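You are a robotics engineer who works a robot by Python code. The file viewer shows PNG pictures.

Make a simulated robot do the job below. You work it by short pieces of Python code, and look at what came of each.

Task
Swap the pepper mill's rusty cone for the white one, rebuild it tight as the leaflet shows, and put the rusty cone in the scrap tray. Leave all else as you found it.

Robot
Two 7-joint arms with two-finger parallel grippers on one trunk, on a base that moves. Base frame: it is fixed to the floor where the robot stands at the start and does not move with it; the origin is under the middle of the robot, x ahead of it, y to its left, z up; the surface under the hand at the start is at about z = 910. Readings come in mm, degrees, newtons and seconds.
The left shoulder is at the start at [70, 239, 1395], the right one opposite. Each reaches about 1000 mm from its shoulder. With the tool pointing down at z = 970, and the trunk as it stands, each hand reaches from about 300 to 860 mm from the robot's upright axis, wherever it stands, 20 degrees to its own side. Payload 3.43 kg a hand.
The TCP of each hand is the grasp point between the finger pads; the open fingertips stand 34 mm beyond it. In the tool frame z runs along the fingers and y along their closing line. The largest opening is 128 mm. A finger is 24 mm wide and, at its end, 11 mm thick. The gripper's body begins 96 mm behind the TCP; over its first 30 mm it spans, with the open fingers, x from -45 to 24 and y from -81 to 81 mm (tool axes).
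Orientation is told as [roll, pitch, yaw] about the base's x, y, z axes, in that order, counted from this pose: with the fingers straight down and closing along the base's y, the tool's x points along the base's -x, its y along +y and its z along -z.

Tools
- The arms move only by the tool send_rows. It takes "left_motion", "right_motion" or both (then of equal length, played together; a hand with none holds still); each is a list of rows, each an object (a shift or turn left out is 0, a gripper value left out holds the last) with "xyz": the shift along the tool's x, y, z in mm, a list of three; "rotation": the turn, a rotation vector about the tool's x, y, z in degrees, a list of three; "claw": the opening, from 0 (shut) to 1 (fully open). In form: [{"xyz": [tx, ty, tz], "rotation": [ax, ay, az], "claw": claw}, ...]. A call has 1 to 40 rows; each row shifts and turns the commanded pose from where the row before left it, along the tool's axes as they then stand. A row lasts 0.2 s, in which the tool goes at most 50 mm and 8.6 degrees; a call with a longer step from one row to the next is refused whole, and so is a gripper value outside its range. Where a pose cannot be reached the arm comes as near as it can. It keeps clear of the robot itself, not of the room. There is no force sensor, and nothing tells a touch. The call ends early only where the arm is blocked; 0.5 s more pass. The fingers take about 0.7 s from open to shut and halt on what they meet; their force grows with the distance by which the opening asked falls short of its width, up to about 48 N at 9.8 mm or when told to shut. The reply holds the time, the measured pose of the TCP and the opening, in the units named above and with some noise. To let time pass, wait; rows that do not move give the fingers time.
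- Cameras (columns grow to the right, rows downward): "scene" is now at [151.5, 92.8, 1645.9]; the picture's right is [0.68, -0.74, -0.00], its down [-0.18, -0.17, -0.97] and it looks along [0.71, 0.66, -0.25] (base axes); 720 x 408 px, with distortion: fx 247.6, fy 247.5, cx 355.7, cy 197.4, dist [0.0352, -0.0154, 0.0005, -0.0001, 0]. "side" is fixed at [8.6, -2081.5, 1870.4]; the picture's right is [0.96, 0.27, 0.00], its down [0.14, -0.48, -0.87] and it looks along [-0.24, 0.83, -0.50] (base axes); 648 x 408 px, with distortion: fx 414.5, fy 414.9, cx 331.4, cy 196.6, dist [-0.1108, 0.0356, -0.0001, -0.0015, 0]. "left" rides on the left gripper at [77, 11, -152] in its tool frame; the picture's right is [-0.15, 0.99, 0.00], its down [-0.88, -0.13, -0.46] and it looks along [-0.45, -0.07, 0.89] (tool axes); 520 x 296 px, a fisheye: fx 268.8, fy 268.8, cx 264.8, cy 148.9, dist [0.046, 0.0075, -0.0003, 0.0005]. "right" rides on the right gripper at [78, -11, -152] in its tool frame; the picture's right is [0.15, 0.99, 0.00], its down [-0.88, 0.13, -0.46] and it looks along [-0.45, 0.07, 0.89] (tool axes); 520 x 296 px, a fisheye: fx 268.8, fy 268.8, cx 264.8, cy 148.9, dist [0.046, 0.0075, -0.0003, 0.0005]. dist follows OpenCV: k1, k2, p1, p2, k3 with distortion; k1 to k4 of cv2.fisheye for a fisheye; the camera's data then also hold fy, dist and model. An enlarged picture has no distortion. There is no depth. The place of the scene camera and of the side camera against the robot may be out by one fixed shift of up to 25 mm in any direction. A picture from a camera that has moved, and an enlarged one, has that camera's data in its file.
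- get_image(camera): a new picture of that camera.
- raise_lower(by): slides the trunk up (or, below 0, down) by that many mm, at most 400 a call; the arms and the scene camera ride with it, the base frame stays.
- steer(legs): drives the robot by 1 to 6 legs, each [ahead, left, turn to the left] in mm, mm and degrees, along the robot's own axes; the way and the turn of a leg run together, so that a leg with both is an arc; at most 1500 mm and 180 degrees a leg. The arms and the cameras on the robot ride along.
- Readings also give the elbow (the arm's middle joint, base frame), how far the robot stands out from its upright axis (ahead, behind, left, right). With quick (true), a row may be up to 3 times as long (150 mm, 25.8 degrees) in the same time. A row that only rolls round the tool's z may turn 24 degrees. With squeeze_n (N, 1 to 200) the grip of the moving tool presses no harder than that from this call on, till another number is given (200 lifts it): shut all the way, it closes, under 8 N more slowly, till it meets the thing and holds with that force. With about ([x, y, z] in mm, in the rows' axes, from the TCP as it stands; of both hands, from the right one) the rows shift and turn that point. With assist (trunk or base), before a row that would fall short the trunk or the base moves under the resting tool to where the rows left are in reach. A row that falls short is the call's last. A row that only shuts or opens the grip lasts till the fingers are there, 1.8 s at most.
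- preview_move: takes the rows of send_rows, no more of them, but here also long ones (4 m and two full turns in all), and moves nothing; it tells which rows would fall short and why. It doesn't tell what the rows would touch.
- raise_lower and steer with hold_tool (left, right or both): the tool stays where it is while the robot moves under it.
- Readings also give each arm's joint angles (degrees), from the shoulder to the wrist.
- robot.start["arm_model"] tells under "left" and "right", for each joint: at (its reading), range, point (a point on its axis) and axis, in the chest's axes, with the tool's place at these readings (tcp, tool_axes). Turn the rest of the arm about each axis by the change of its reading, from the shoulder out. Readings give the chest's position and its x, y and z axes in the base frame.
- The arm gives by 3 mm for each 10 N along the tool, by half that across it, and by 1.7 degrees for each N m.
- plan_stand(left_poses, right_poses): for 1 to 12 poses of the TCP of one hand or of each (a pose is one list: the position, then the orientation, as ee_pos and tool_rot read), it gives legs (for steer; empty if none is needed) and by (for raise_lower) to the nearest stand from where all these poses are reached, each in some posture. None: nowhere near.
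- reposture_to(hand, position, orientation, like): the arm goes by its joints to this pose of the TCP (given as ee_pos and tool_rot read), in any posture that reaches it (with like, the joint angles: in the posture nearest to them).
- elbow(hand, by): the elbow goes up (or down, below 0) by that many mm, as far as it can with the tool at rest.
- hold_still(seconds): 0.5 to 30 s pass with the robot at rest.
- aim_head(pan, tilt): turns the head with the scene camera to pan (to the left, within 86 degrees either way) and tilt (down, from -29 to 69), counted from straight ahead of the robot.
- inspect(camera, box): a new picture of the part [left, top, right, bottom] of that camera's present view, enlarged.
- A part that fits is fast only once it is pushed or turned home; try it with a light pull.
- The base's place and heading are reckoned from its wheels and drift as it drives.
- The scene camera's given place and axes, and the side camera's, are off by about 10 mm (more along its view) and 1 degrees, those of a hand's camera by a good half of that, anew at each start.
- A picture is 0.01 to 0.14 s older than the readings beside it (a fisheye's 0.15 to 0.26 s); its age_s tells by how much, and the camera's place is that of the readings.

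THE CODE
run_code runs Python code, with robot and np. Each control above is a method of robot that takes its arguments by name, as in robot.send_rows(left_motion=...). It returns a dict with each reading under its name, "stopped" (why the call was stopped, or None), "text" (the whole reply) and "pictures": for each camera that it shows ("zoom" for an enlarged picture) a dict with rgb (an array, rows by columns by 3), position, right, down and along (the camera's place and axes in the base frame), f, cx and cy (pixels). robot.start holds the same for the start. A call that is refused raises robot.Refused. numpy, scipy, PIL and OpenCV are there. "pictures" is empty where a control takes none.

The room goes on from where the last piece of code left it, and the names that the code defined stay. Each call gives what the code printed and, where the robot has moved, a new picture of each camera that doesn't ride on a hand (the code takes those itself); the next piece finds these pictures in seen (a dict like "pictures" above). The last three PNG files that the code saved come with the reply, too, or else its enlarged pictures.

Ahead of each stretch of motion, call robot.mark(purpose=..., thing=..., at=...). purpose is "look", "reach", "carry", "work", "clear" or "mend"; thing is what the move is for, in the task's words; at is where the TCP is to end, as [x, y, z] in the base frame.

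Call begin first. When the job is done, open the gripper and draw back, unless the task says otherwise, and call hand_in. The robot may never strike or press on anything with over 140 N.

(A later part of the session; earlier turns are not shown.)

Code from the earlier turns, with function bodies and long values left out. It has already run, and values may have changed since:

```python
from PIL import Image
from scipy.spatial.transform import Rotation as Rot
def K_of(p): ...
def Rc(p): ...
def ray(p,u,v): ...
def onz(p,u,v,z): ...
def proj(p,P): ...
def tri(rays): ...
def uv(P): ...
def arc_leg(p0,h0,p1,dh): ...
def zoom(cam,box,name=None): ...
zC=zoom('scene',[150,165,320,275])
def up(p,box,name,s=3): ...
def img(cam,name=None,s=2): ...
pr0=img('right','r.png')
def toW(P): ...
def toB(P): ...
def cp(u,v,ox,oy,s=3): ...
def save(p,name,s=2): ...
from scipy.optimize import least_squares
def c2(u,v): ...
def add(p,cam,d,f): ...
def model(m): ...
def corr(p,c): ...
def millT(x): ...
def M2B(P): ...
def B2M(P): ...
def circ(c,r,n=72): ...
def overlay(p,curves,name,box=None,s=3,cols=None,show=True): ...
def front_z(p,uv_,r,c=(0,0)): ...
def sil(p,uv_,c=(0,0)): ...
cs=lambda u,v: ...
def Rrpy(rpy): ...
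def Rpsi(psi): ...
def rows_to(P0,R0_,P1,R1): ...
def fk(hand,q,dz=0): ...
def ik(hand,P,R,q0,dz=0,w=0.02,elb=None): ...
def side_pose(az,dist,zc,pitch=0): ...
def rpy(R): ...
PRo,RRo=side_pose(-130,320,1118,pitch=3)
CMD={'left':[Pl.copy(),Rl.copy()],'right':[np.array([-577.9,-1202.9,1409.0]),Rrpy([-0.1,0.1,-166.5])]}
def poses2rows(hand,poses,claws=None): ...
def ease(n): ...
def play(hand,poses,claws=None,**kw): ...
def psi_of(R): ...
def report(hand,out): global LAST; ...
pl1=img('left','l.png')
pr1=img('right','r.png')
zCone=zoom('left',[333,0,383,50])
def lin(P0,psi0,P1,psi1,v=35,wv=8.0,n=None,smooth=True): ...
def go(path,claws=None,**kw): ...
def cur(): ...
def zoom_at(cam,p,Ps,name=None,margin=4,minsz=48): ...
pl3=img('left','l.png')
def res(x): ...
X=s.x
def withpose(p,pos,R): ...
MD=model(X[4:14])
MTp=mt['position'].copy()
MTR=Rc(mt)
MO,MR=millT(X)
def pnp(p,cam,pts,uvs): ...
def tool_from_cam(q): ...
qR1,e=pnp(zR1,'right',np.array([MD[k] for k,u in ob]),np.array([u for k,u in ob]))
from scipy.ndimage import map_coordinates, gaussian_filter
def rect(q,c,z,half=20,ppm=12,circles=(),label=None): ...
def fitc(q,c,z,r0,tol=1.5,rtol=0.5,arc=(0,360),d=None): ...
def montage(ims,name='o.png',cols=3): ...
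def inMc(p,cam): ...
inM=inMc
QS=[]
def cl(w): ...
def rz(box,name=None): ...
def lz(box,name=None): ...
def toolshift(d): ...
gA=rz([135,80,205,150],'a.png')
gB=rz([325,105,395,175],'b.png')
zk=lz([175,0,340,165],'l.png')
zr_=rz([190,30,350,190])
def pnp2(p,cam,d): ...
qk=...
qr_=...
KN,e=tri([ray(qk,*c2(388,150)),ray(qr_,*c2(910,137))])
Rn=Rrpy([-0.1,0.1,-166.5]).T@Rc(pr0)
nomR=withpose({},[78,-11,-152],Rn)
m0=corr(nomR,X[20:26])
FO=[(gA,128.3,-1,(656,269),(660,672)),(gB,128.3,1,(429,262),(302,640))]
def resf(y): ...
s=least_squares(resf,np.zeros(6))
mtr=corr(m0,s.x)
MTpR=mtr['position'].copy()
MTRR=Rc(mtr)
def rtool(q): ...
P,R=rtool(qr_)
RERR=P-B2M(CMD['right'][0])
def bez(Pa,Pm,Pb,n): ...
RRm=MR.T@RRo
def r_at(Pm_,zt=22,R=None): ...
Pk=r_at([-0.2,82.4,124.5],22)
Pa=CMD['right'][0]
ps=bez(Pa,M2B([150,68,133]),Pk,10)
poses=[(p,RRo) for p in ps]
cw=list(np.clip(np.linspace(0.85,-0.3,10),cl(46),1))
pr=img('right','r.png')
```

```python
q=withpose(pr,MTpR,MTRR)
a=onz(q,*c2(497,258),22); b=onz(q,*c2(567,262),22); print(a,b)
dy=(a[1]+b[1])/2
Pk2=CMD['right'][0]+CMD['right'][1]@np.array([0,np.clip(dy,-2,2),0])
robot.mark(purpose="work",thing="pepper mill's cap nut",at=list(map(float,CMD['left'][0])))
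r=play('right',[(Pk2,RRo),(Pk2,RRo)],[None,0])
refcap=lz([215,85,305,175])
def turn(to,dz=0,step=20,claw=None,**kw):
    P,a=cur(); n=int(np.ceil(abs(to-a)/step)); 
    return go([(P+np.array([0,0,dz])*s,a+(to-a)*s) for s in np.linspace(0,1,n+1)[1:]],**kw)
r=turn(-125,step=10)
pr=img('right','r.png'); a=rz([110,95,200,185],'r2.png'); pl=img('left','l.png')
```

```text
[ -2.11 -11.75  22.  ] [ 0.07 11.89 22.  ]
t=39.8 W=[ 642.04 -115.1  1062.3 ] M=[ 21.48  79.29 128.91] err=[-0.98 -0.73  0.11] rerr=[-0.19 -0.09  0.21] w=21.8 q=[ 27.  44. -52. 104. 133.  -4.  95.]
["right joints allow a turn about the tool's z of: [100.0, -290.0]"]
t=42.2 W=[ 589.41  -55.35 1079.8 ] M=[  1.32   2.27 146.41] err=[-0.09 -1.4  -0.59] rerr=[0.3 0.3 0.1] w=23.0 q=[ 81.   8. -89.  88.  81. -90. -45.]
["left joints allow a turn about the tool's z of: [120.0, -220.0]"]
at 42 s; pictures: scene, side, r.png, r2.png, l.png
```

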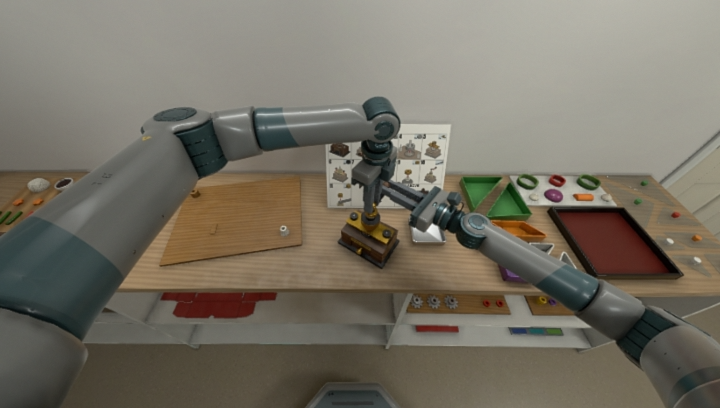

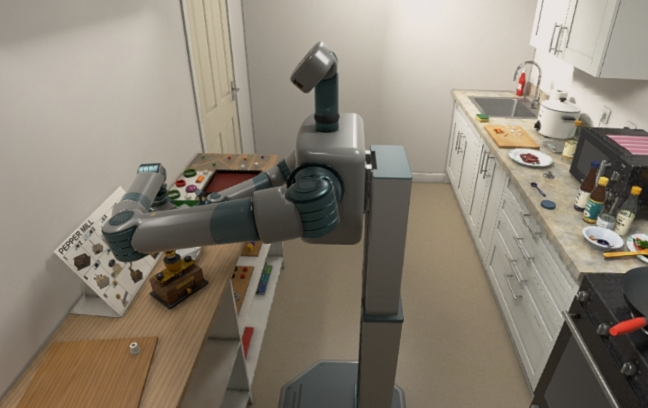

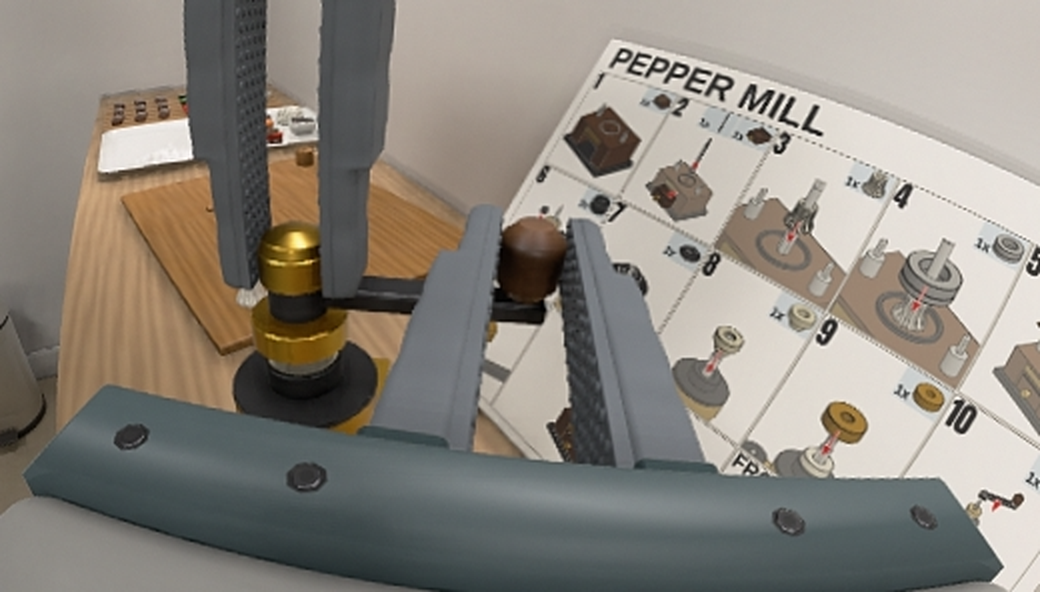

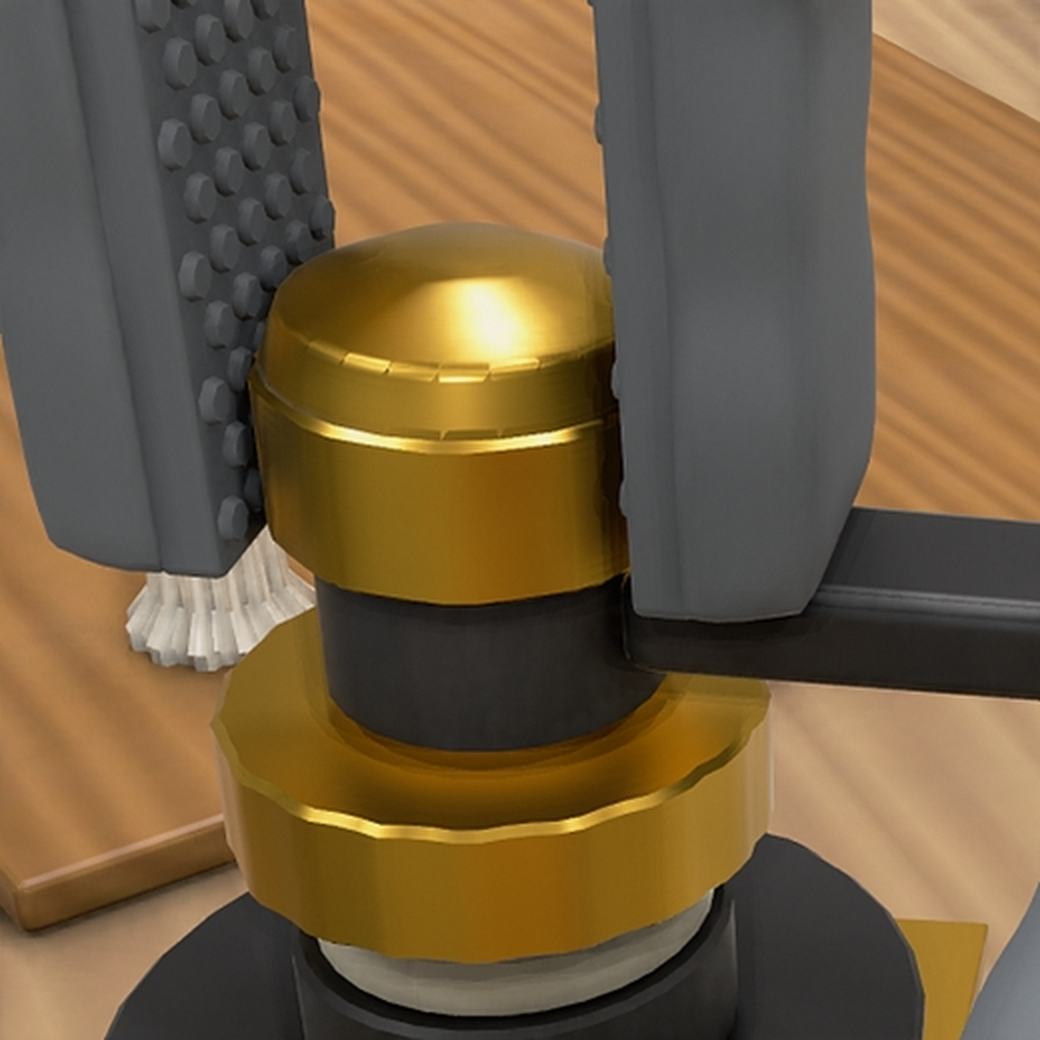

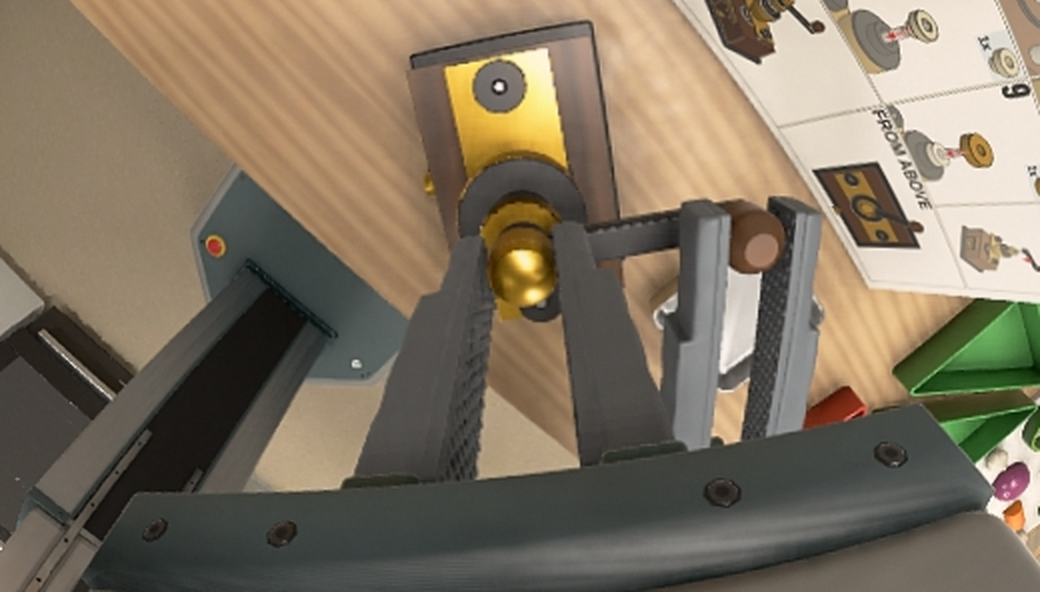

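```python
c1=lz([215,85,305,175]); capA=a
def T(p): return withpose(p,MTp,MTR)
ims=[]
for p in (refcap,c1):
    f=fitc(T(p),(0,0),25,12.7,tol=2.5,rtol=0.2); print(f); ims.append(rect(T(p),(0,0),22,16,20,[]))
montage(ims)
```

```text
[-0.54 -0.34 12.79]
[-1.43 -0.36 12.62]
at 42 s; pictures: o.png
```

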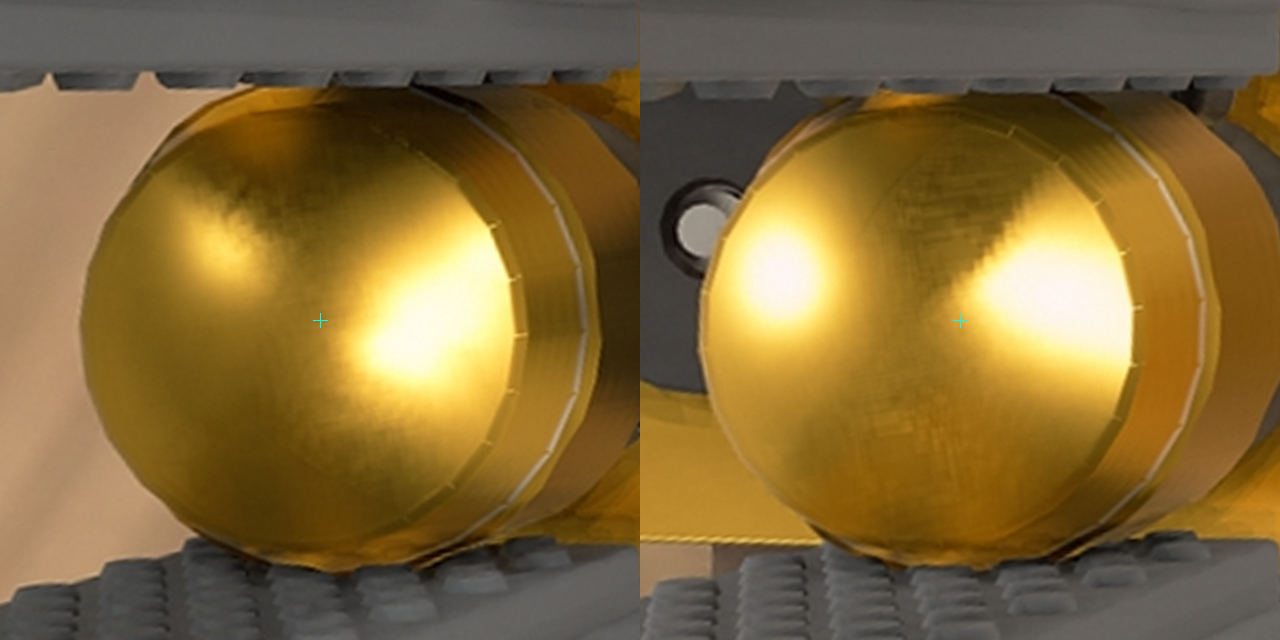

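```python
r=turn(62.5,dz=0.5,step=21)
capB=rz([110,95,200,185],'r2.png'); c2_=lz([215,85,305,175])
ims=[]
for p in (c1,c2_):
    f=fitc(T(p),(0,0),25,12.7,tol=2.5,rtol=0.2); print(f); ims.append(rect(T(p),(0,0),22,16,20,[]))
montage(ims)
```

```text
t=44.6 W=[ 589.62  -53.65 1080.5 ] M=[ -0.21   1.49 147.11] err=[ 0.11  0.3  -0.39] rerr=[-0.3  0.  -0.1] w=23.0 q=[  72.    7.  -77.   88.   72. -100.  140.]
["left joints allow a turn about the tool's z of: [310.0, -40.0]"]
[-1.43 -0.36 12.62]
[-1.58 -0.37 12.68]
at 45 s; pictures: scene, side, r2.png, o.png
```

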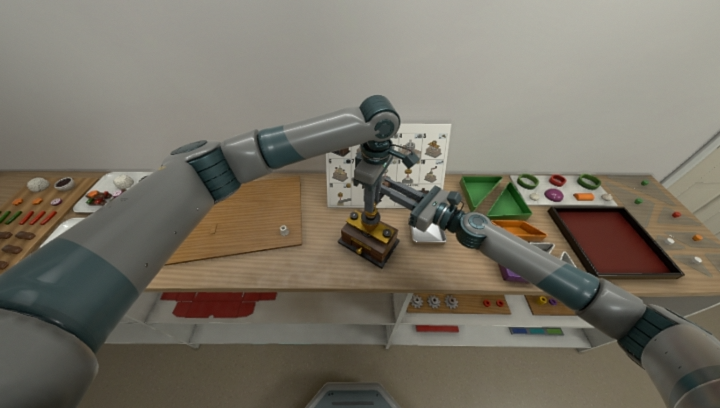

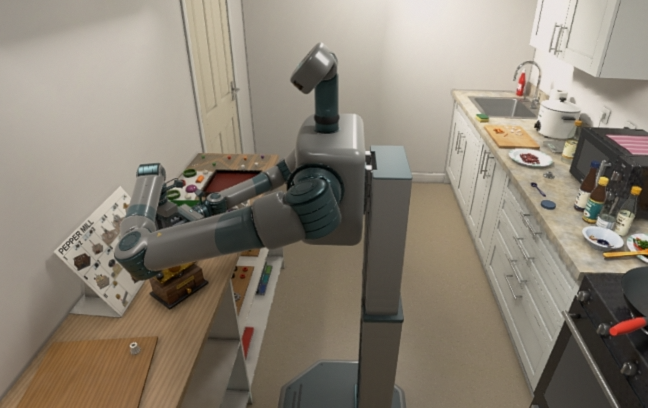

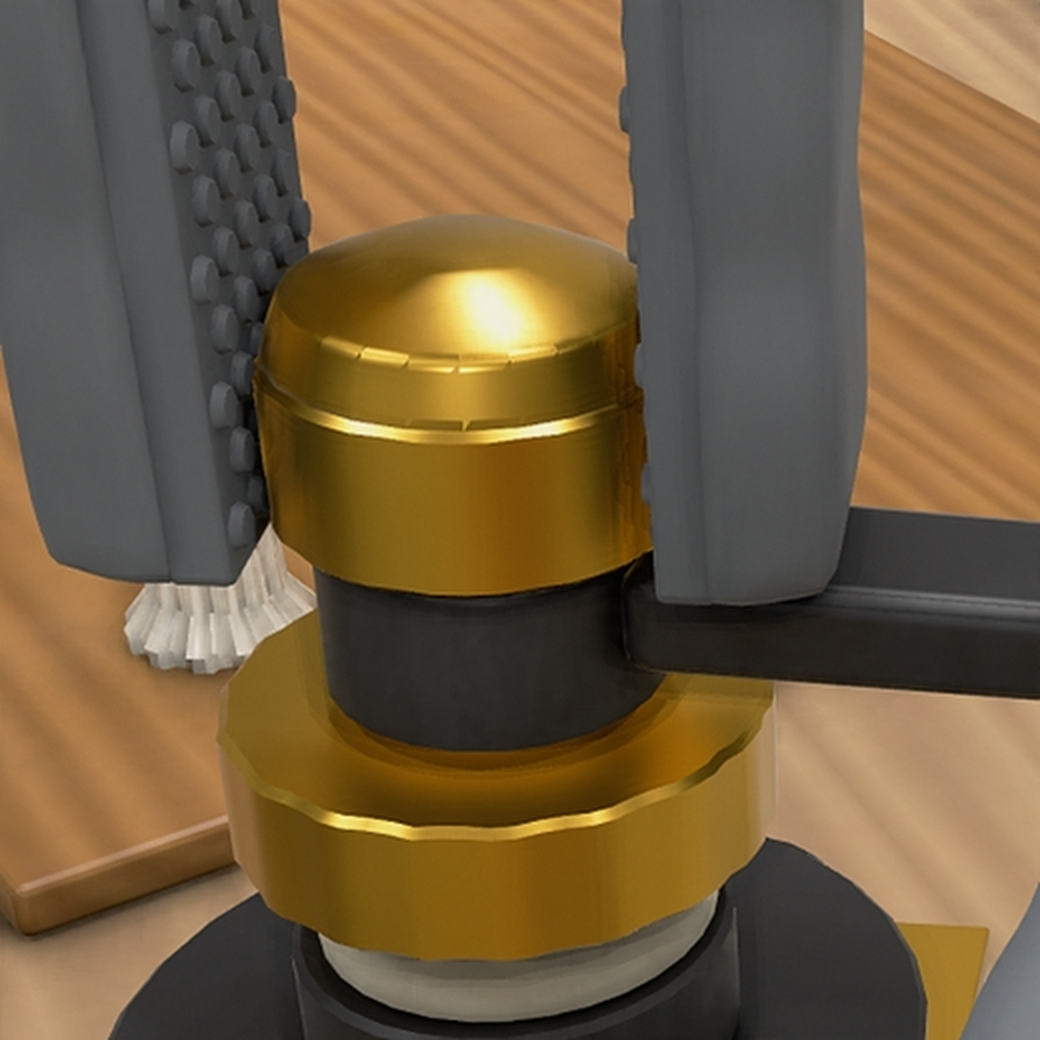

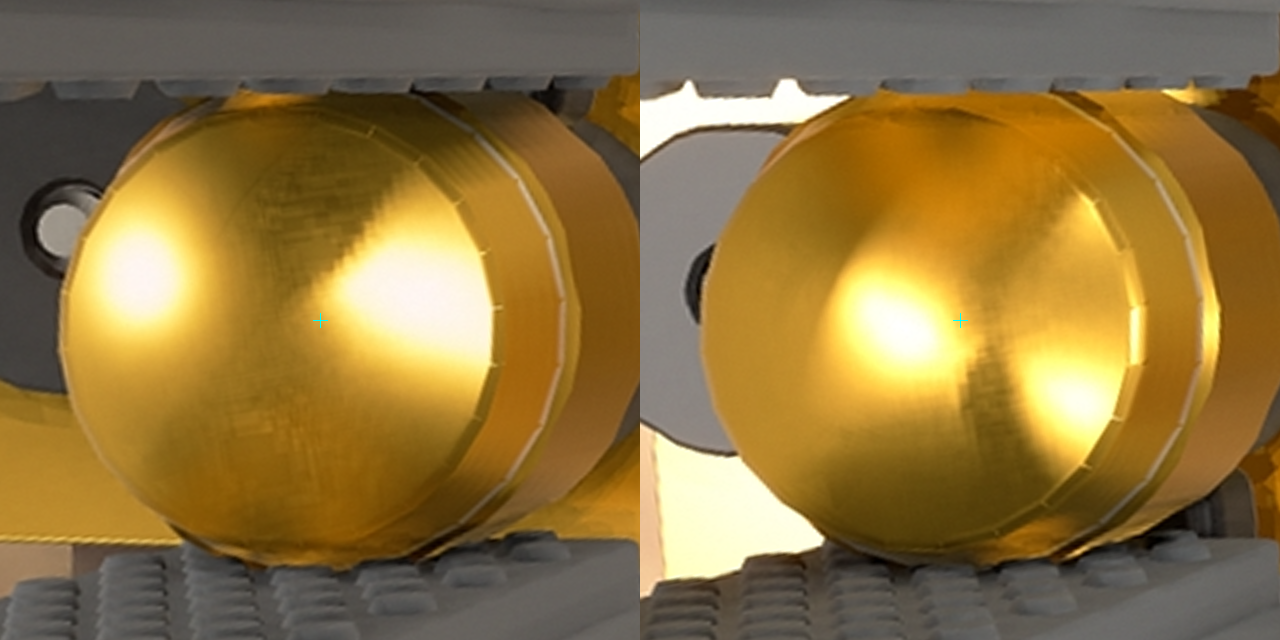

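```python
def spin(P0,a0,P1,a1,step=23.5):
    n=int(np.ceil(abs(a1-a0)/step)); return [(P0+(P1-P0)*s,a0+(a1-a0)*s) for s in np.linspace(0,1,n+1)[1:]]
def stroke(Pg,a0,a1,dz,wopen,step=23.5,**kw):
    # let go, wind back to a0 at Pg, grip, turn to a1 while rising dz
    P,a=cur()
    path=[(P,a)]; cw=[cl(wopen)]
    b=spin(P,a,Pg,a0); path+=b; cw+=[None]*len(b)
    path+=[(Pg,a0),(Pg,a0)]; cw+=[None,0]
    f=spin(Pg,a0,Pg+np.array([0,0,dz]),a1,step); path+=f; cw+=[None]*len(f)
    return go(path,cw,**kw)
capP=B2M(CMD['left'][0]); print(capP)
r=stroke(M2B([*capP[:2],147.8]),-242,85,2.2,33)
capC=rz([110,95,200,185]); c3=lz([215,85,305,175])
def crops(ps,box,s=3,name='o.png'):
    montage([np.array(Image.fromarray(p['rgb']).crop(box).resize(((box[2]-box[0])*s,(box[3]-box[1])*s),Image.LANCZOS)) for p in ps],name,cols=len(ps))
crops([capA,capB,capC],(150,100,300,520),3); print(fitc(T(c3),(0,0),25,12.7,tol=2.5,rtol=0.2))
```

```text
[  0.1    1.56 147.5 ]
t=53.0 W=[ 589.31  -54.5  1083.1 ] M=[  0.67   1.71 149.71] err=[-0.2  -0.55 -0.29] rerr=[-0.3 -0.3 -0.1] w=23.9 q=[  71.    7.  -75.   88.   70. -102.  162.]
["left joints allow a turn about the tool's z of: [330.0, -10.0]"]
[-0.5  -0.56 12.57]
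at 53 s; pictures: scene, side, o.png
```

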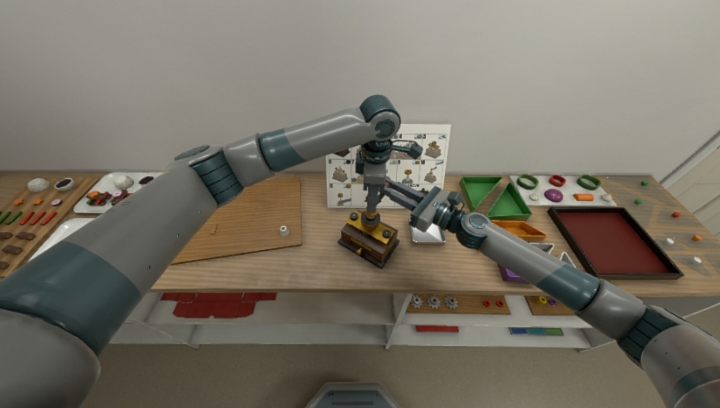

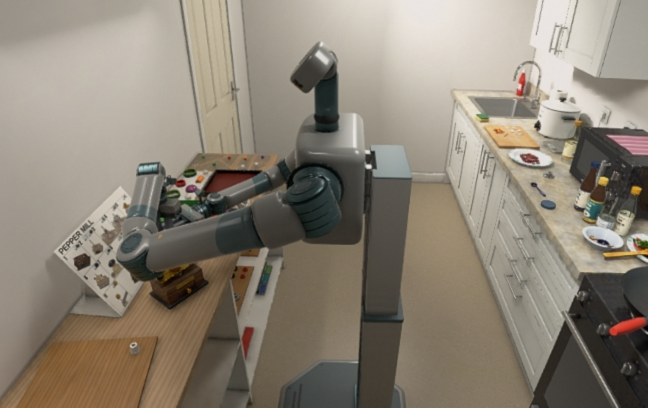

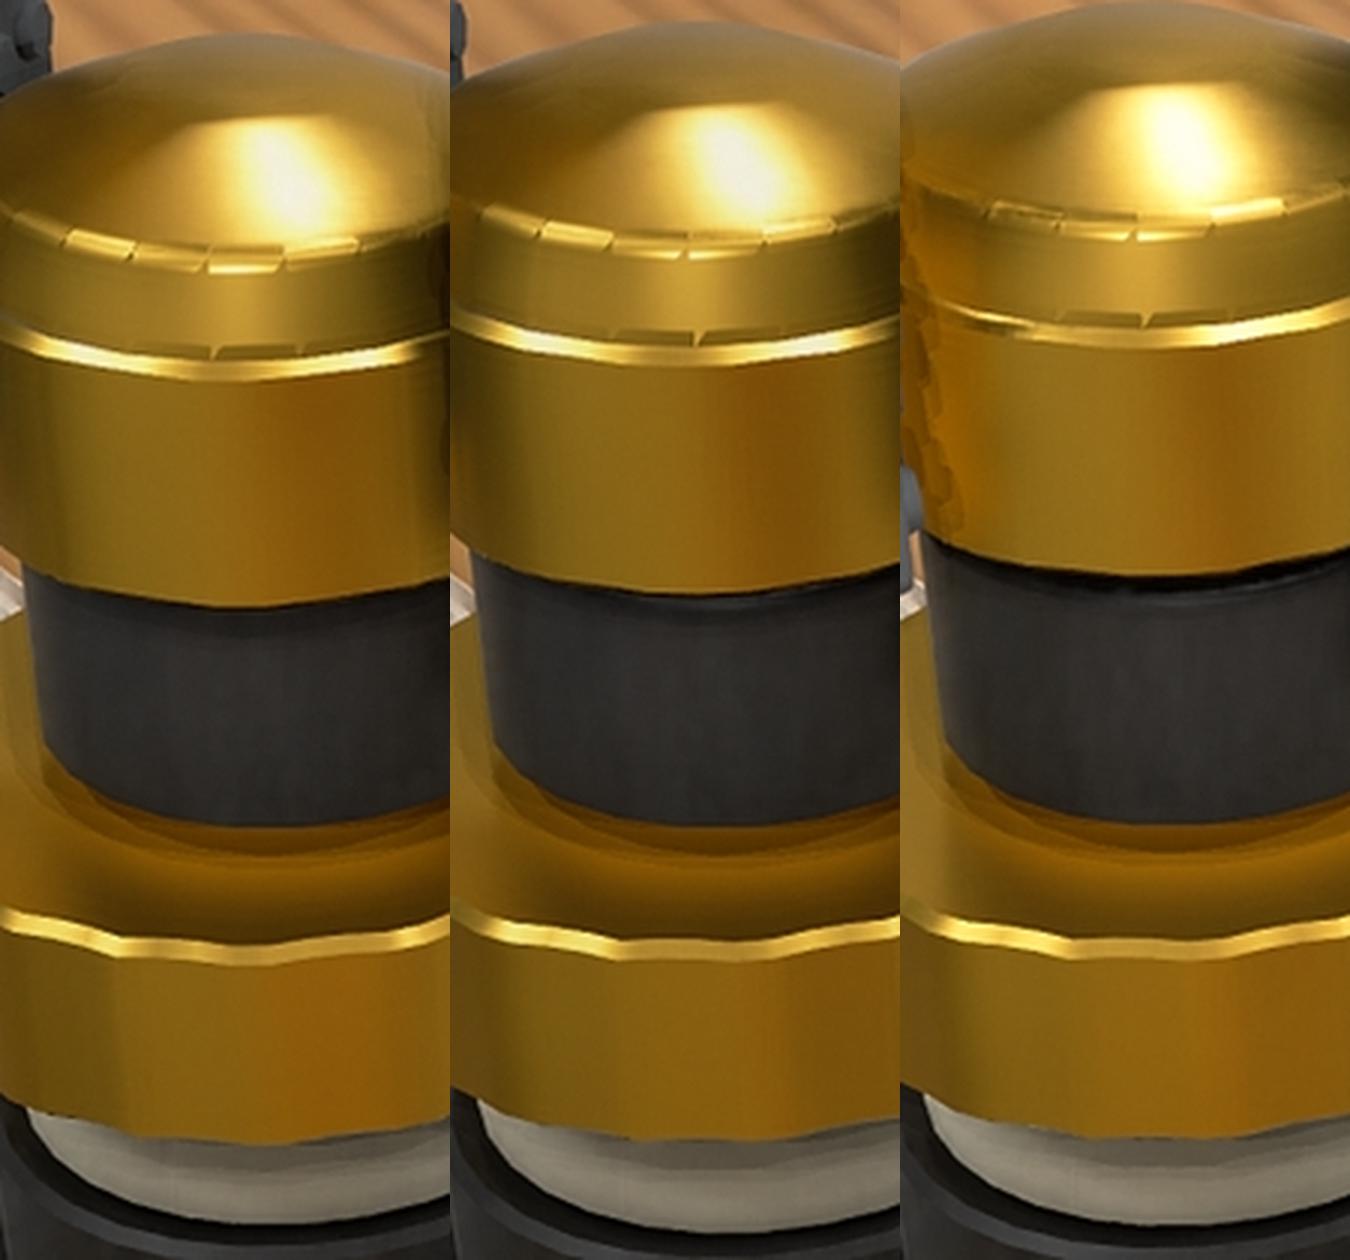

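```python
def capgap(p):
    c=p['rgb'][:,215:245].astype(float).mean(1); g=c[:,0]-c[:,2]
    g=gaussian_filter(g,0.7); y0=200+np.argmin(np.diff(g)[200:340]); 
    d=np.diff(g)[y0-1:y0+2]; y0=y0+0.5*(d[0]-d[2])/(d[0]-2*d[1]+d[2])
    y1=395+np.argmax(c[395:440,1])
    return y0,y1,(y1-y0)/6.0
for p in (capA,capB,capC): print(capgap(p))
g0=capgap(capC)[2]; zc=147.8; caps=[capC]; ncap=(90+187.5+327)/360
for i in range(2):
    zc+=1.05
    r=stroke(M2B([*capP[:2],zc]),-242,85,2.6,33); ncap+=327/360
    p=rz([110,95,200,185]); caps.append(p); g=capgap(p); print(g,g[2]-g0,ncap)
    if g[2]-g0>1.7 or g[2]-g0<0.5 or r['stopped']: break
    g0=g[2]
crops(caps,(150,60,300,520),3)
```

```text
(np.float64(301.15944602038417), np.int64(416), np.float64(19.14009232993597))
(np.float64(296.80901646858433), np.int64(414), np.float64(19.531830588569278))
(np.float64(290.7802256658512), np.int64(414), np.float64(20.536629055691463))
t=60.4 W=[ 589.46  -52.58 1085.  ] M=[ -1.01   0.76 151.61] err=[-0.04  1.36  0.16] rerr=[-0.2 -0.1 -0. ] w=23.3 q=[  72.    7.  -76.   88.   71. -101.  162.]
["left joints allow a turn about the tool's z of: [330.0, -10.0]"]
(np.float64(283.8445168465632), np.int64(413), np.float64(21.525913858906137)) 0.989284803214673 2.5875
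t=67.8 W=[ 589.52  -53.62 1086.6 ] M=[ -0.17   1.39 153.21] err=[0.01 0.32 0.71] rerr=[-0.4 -0.3  0.2] w=23.3 q=[  73.    7.  -76.   88.   72. -101.  162.]
["left joints allow a turn about the tool's z of: [330.0, -10.0]"]
(np.float64(277.608880006797), np.int64(413), np.float64(22.565186665533833)) 1.0392728066276966 3.495833333333333
at 68 s; pictures: scene, side, o.png
```

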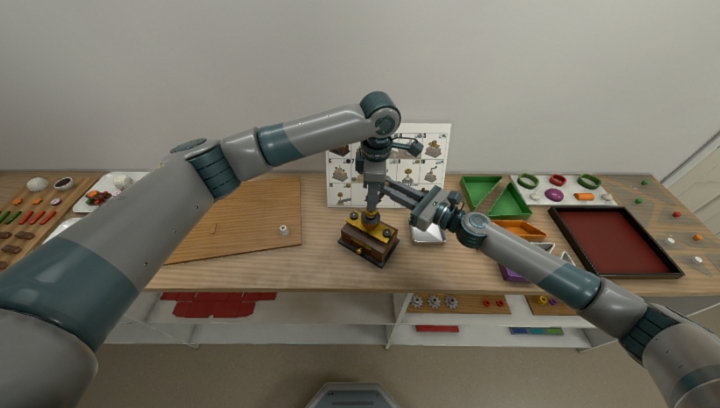

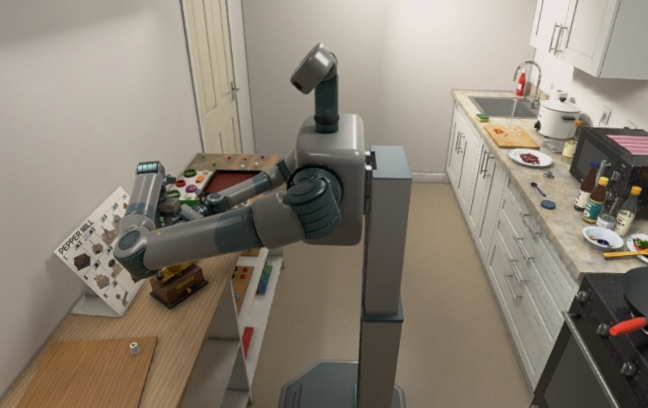

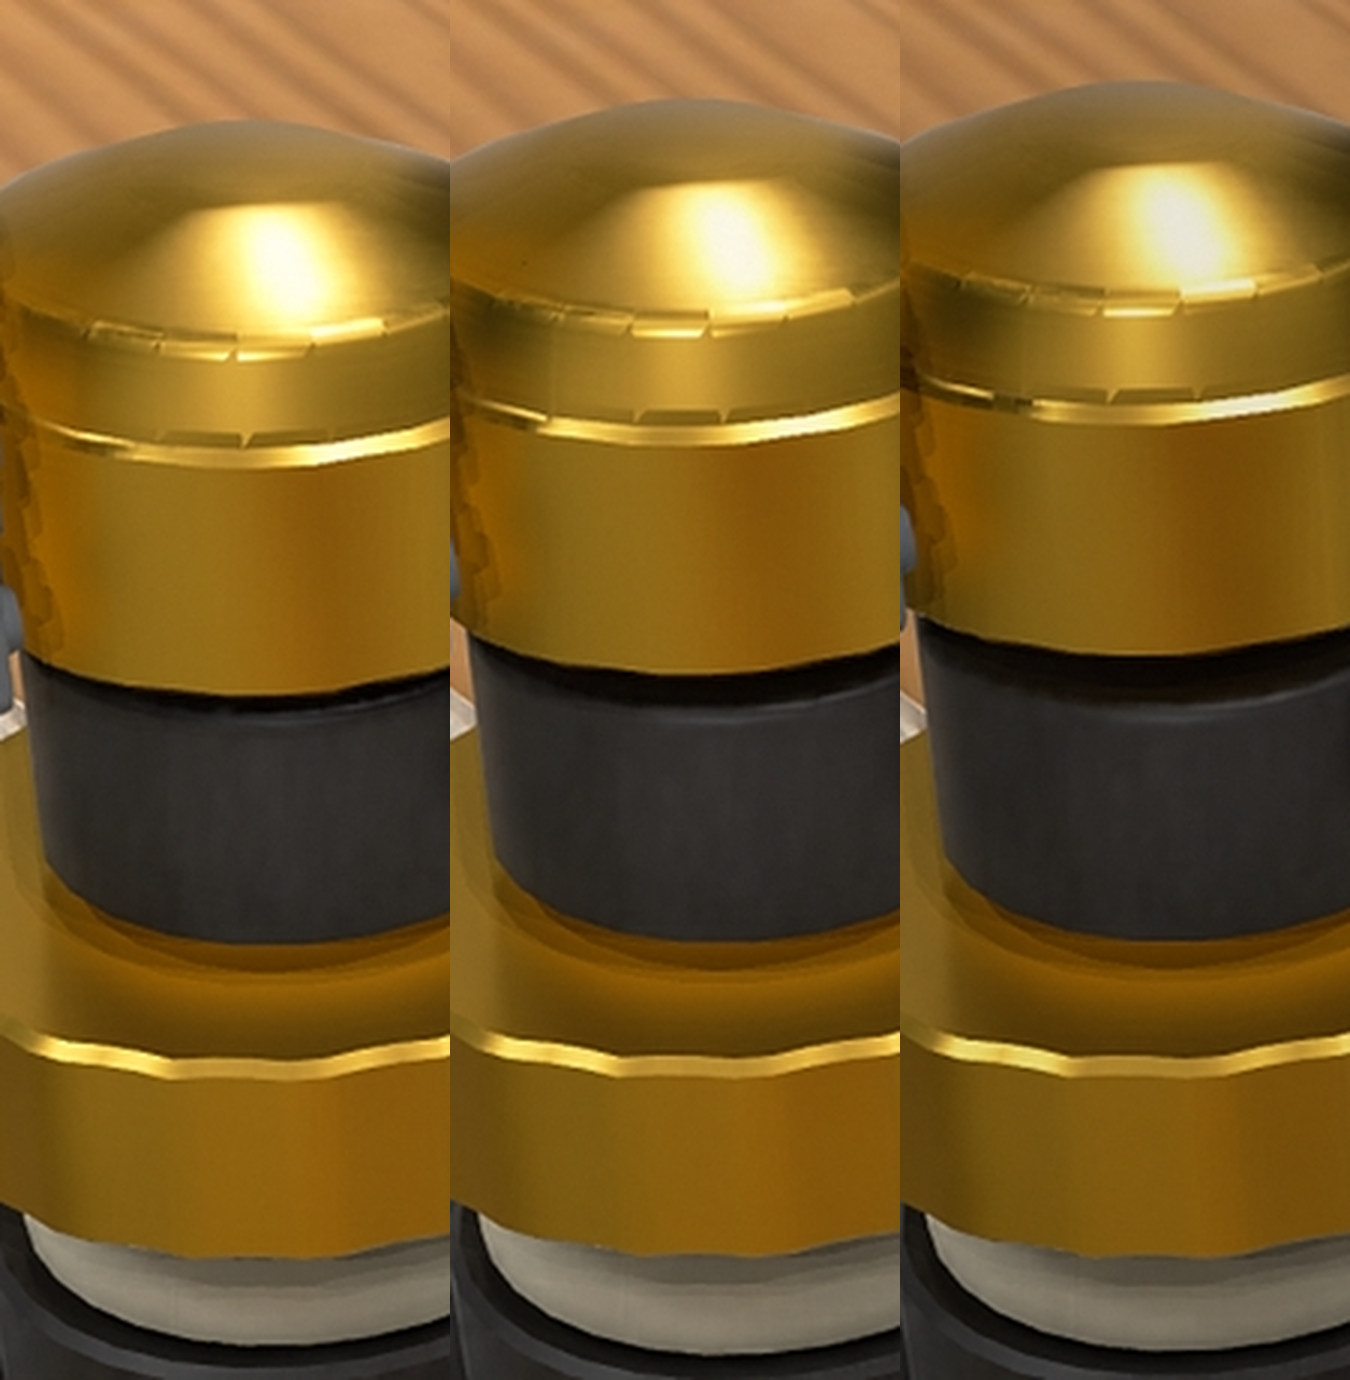

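```python
caps=[caps[-1]]
for i in range(5):
    zc+=1.0
    r=stroke(M2B([*capP[:2],zc]),-242,85,2.6,33); ncap+=327/360
    p=rz([110,95,200,185]); caps.append(p); g=capgap(p); print(np.round(g,1),round(g[2]-g0,2),ncap)
    if g[2]-g0>1.5 or g[2]-g0<0.5 or r['stopped']: break
    g0=g[2]
crops(caps,(150,30,300,520),2)
```

```text
t=76.3 W=[ 589.06  -53.41 1088.6 ] M=[ -0.09   0.89 155.21] err=[-0.45  0.54  1.71] rerr=[-0.1  0.  -0.2] w=24.5 q=[  73.    8.  -76.   89.   73. -100.  163.]
["left joints allow a turn about the tool's z of: [330.0, -10.0]"]
[257.7 413.   25.9] 3.32 4.404166666666667
at 76 s; pictures: scene, side, o.png
```

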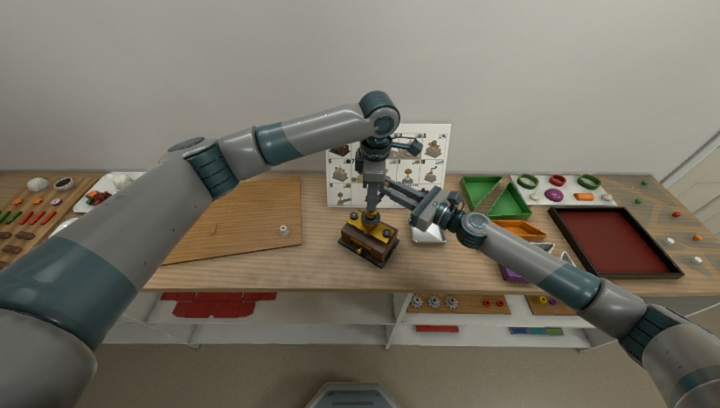

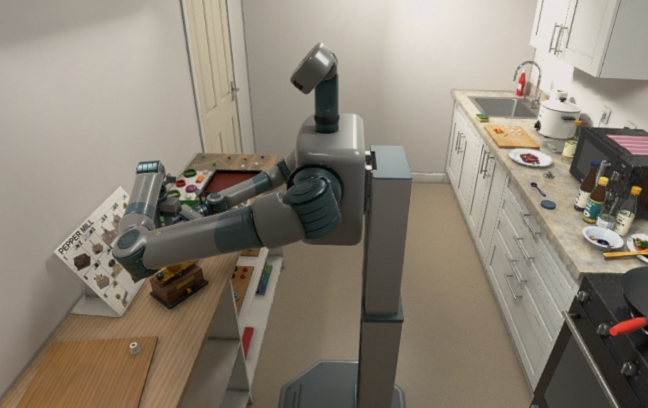

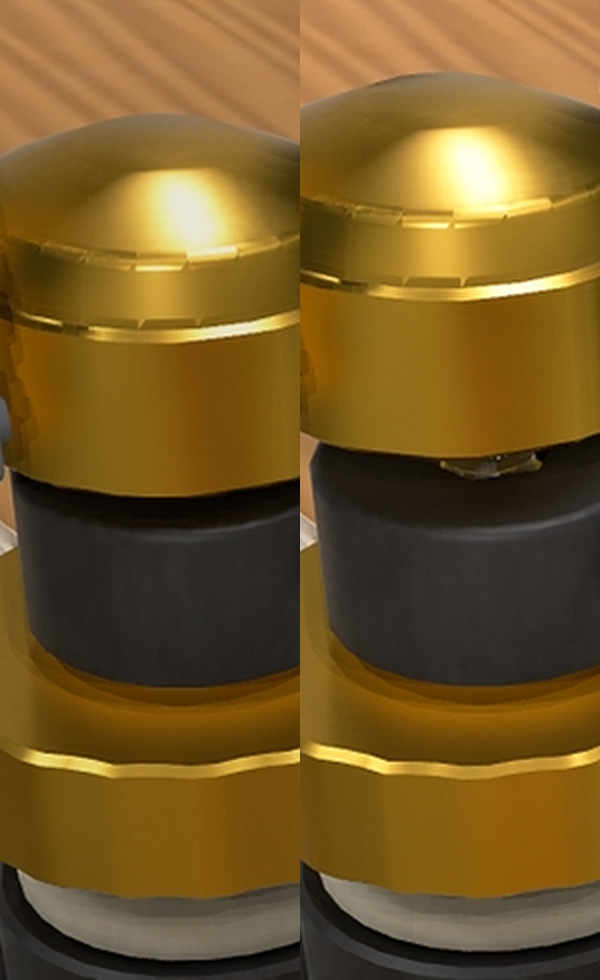

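```python
robot.mark(purpose="carry",thing="pepper mill's cap nut",at=list(map(float,toB([590,300,895]))))
P,a=cur(); r=go(lin(P,a,P+[0,0,26],a,n=4))
capH=lz([215,85,305,175]); sh=rz([110,75,200,165],'r2.png')
print('cap in hand',fitc(T(capH),(0,0),25,12.7,tol=2.5,rtol=0.2))
def WM(Pm_): return toW(M2B(Pm_))
def MW(Pw): return B2M(toB(Pw))
q1=withpose(pl1,QS[0]['position'],Rc(QS[0])); q3=withpose(pl3,QS[2]['position'],Rc(QS[2])); qr1=withpose(pr1,qR1['position'],Rc(qR1))
qCn=withpose(zCone,QS[0]['position'],Rc(QS[0])); qgA=withpose(gA,qr_['position'],Rc(qr_)); qsC=inM(zC,'scene')
save(zCone,'a.png',1)
P,e=tri([ray(q1,*c2(628,32)),ray(q3,*c2(447,362)),ray(qsC,606,295)]); print('corner',WM(P),e)
P,e=tri([ray(q1,*c2(722,33)),ray(qgA,*c2(759,283)),ray(q3,*c2(383,415)),ray(qsC,539,235)]); print('cone top',WM(P),e); CW0=P
print('cone foot z',front_z(qgA,c2(762,461),14.5,P[:2]) if False else '')
```

```text
t=77.6 W=[ 588.86  -52.54 1115.6 ] M=[ -0.71   0.24 182.21] err=[-0.65  1.41  2.71] rerr=[-0.3  0.  -0.1] w=24.5 q=[  75.    7.  -75.   89.   74. -102.  163.]
["left joints allow a turn about the tool's z of: [330.0, -10.0]"]
cap in hand [ 0.35 -0.11 12.52]
corner [580.38 168.   864.43] [np.float64(1.9994509122008752), np.float64(1.3171534669354543), np.float64(1.8091464199131573)]
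cone top [624.25 229.5  895.11] [np.float64(0.6748555673193873), np.float64(0.7792653011009725), np.float64(1.5045746565453584), np.float64(0.7523020054216691)]
cone foot z
at 78 s; pictures: scene, side, r2.png, a.png
```

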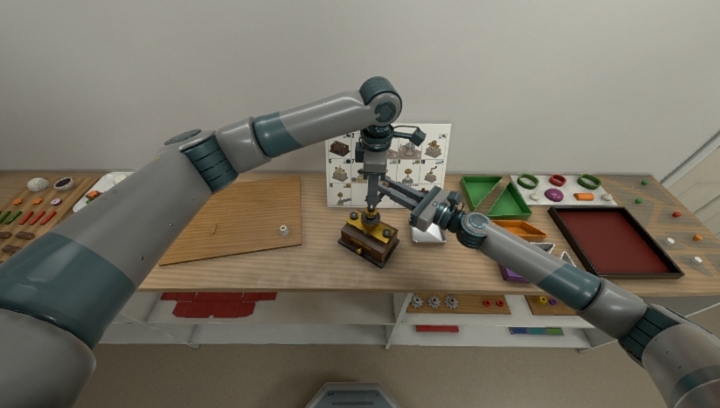

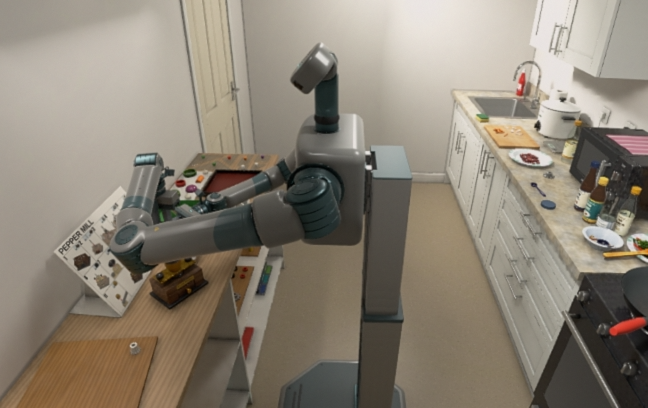

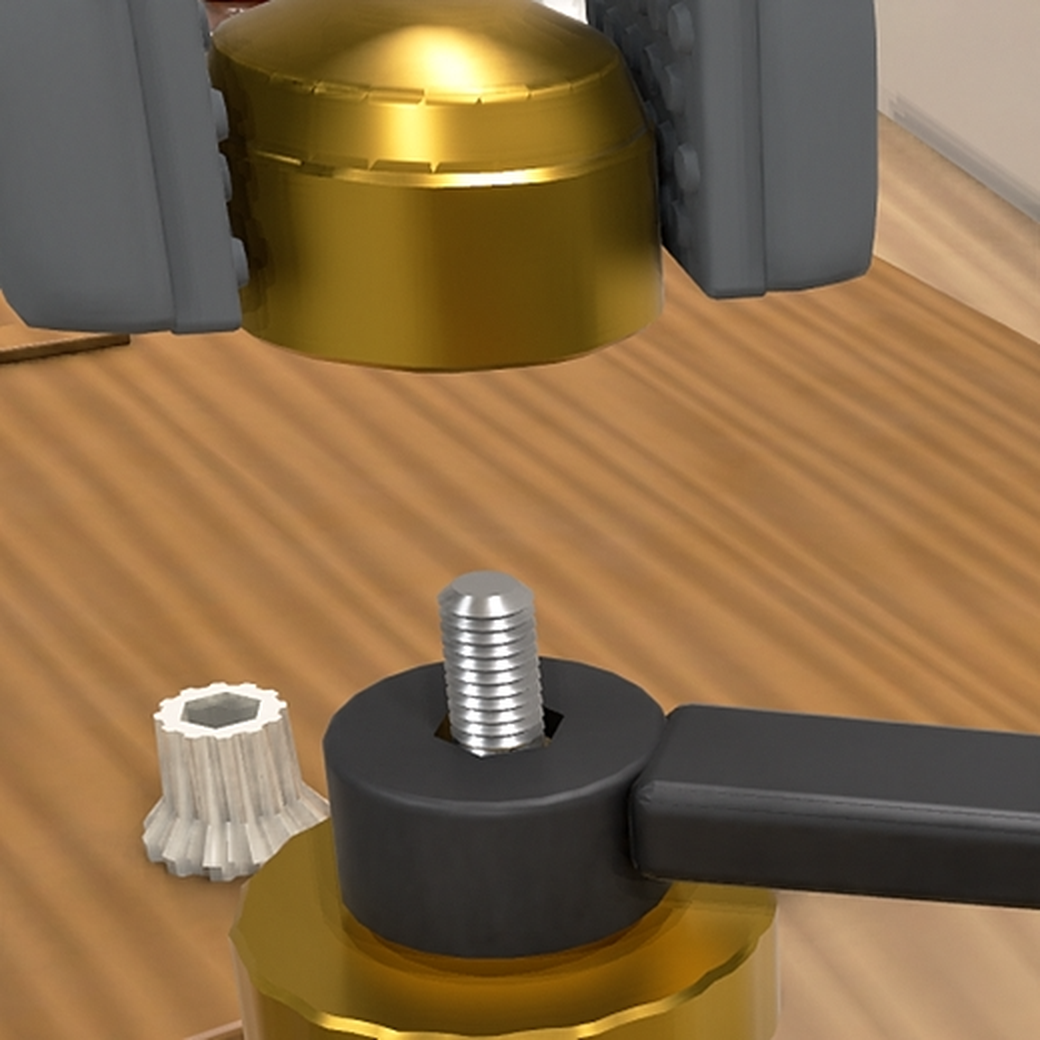

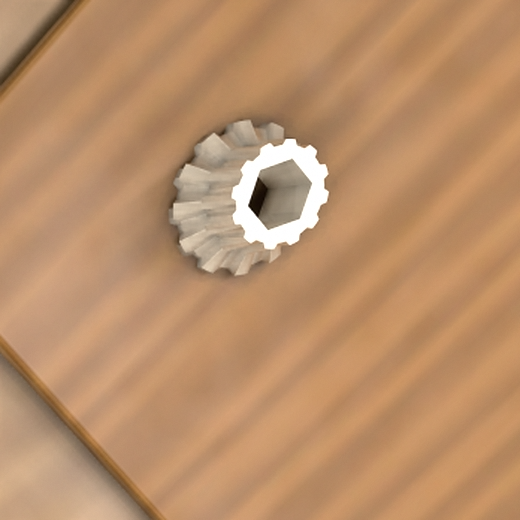

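```python
def vis_tool(p=None):
    p=p or img('left'); return tool_from_cam(inM(p,'left'))
print('cam-derived',vis_tool()[0],'cmd',B2M(CMD['left'][0]))
def curve(P0,a0,P1,a1,zs0=30,zs1=60,v=42,wv=8.2,rot=(0.0,0.85)):
    C0=P0+[0,0,zs0]; C1=P1+[0,0,zs1]
    if P1[2]<P0[2]: C1[2]=max(C1[2],P0[2]*0.6+P1[2]*0.4+zs1*0.6)
    else: C0[2]=max(C0[2],P1[2]*0.75+P0[2]*0.25+zs0)
    s=np.linspace(0,1,400)[:,None]; B=(1-s)**3*P0+3*s*(1-s)**2*C0+3*s*s*(1-s)*C1+s**3*P1
    L=np.r_[0,np.cumsum(np.linalg.norm(np.diff(B,axis=0),axis=1))]
    n=int(np.ceil(max(L[-1]*1.38/v,abs(a1-a0)*1.38/wv/(rot[1]-rot[0]),3)))
    u=np.linspace(0,1,n+1)[1:]; u=0.25*u+0.75*(3*u*u-2*u**3)
    return [(np.array([np.interp(x*L[-1],L,B[:,k]) for k in range(3)]),a0+(a1-a0)*np.clip((x-rot[0])/(rot[1]-rot[0]),0,1)) for x in u]
ZB=865.0
SPOT={'cap':(585,300),'brass':(580,355),'bush':(572,410),'nutL':(565,465),'nutR':(560,520),'lid':(660,320),'hopper':(735,400),'ring':(725,255),'rusty':(680,210)}
path=curve(*cur(),toB([*SPOT['cap'],ZB+37.5]),10)
print(len(path),[tuple(np.round(toW(p))) for p,a in path[::3]])
r=go(path)
pl=img('left','l.png'); print('cam-derived',WM(vis_tool(pl)[0]))
a=rz([60,90,160,190],'r2.png')
```

```text
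cam-derived [ -1.21   1.63 180.71] cmd [  0.1    1.56 179.5 ]
15 [(np.float64(589.0), np.float64(-45.0), np.float64(1119.0)), (np.float64(588.0), np.float64(32.0), np.float64(1109.0)), (np.float64(587.0), np.float64(141.0), np.float64(1072.0)), (np.float64(586.0), np.float64(243.0), np.float64(1009.0)), (np.float64(585.0), np.float64(296.0), np.float64(933.0))]
t=81.1 W=[583.04 300.63 906.1 ] M=[-290.41 -201.84  -27.29] err=[-1.96  0.63  3.6 ] rerr=[-0.1  0.2 -0.5] w=24.5 q=[ 60.  46. -84.  94.  68. -76.  60.]
["left joints allow a turn about the tool's z of: [230.0, -120.0]"]
cam-derived [585.53 301.21 907.52]
at 81 s; pictures: scene, side, l.png, r2.png
```

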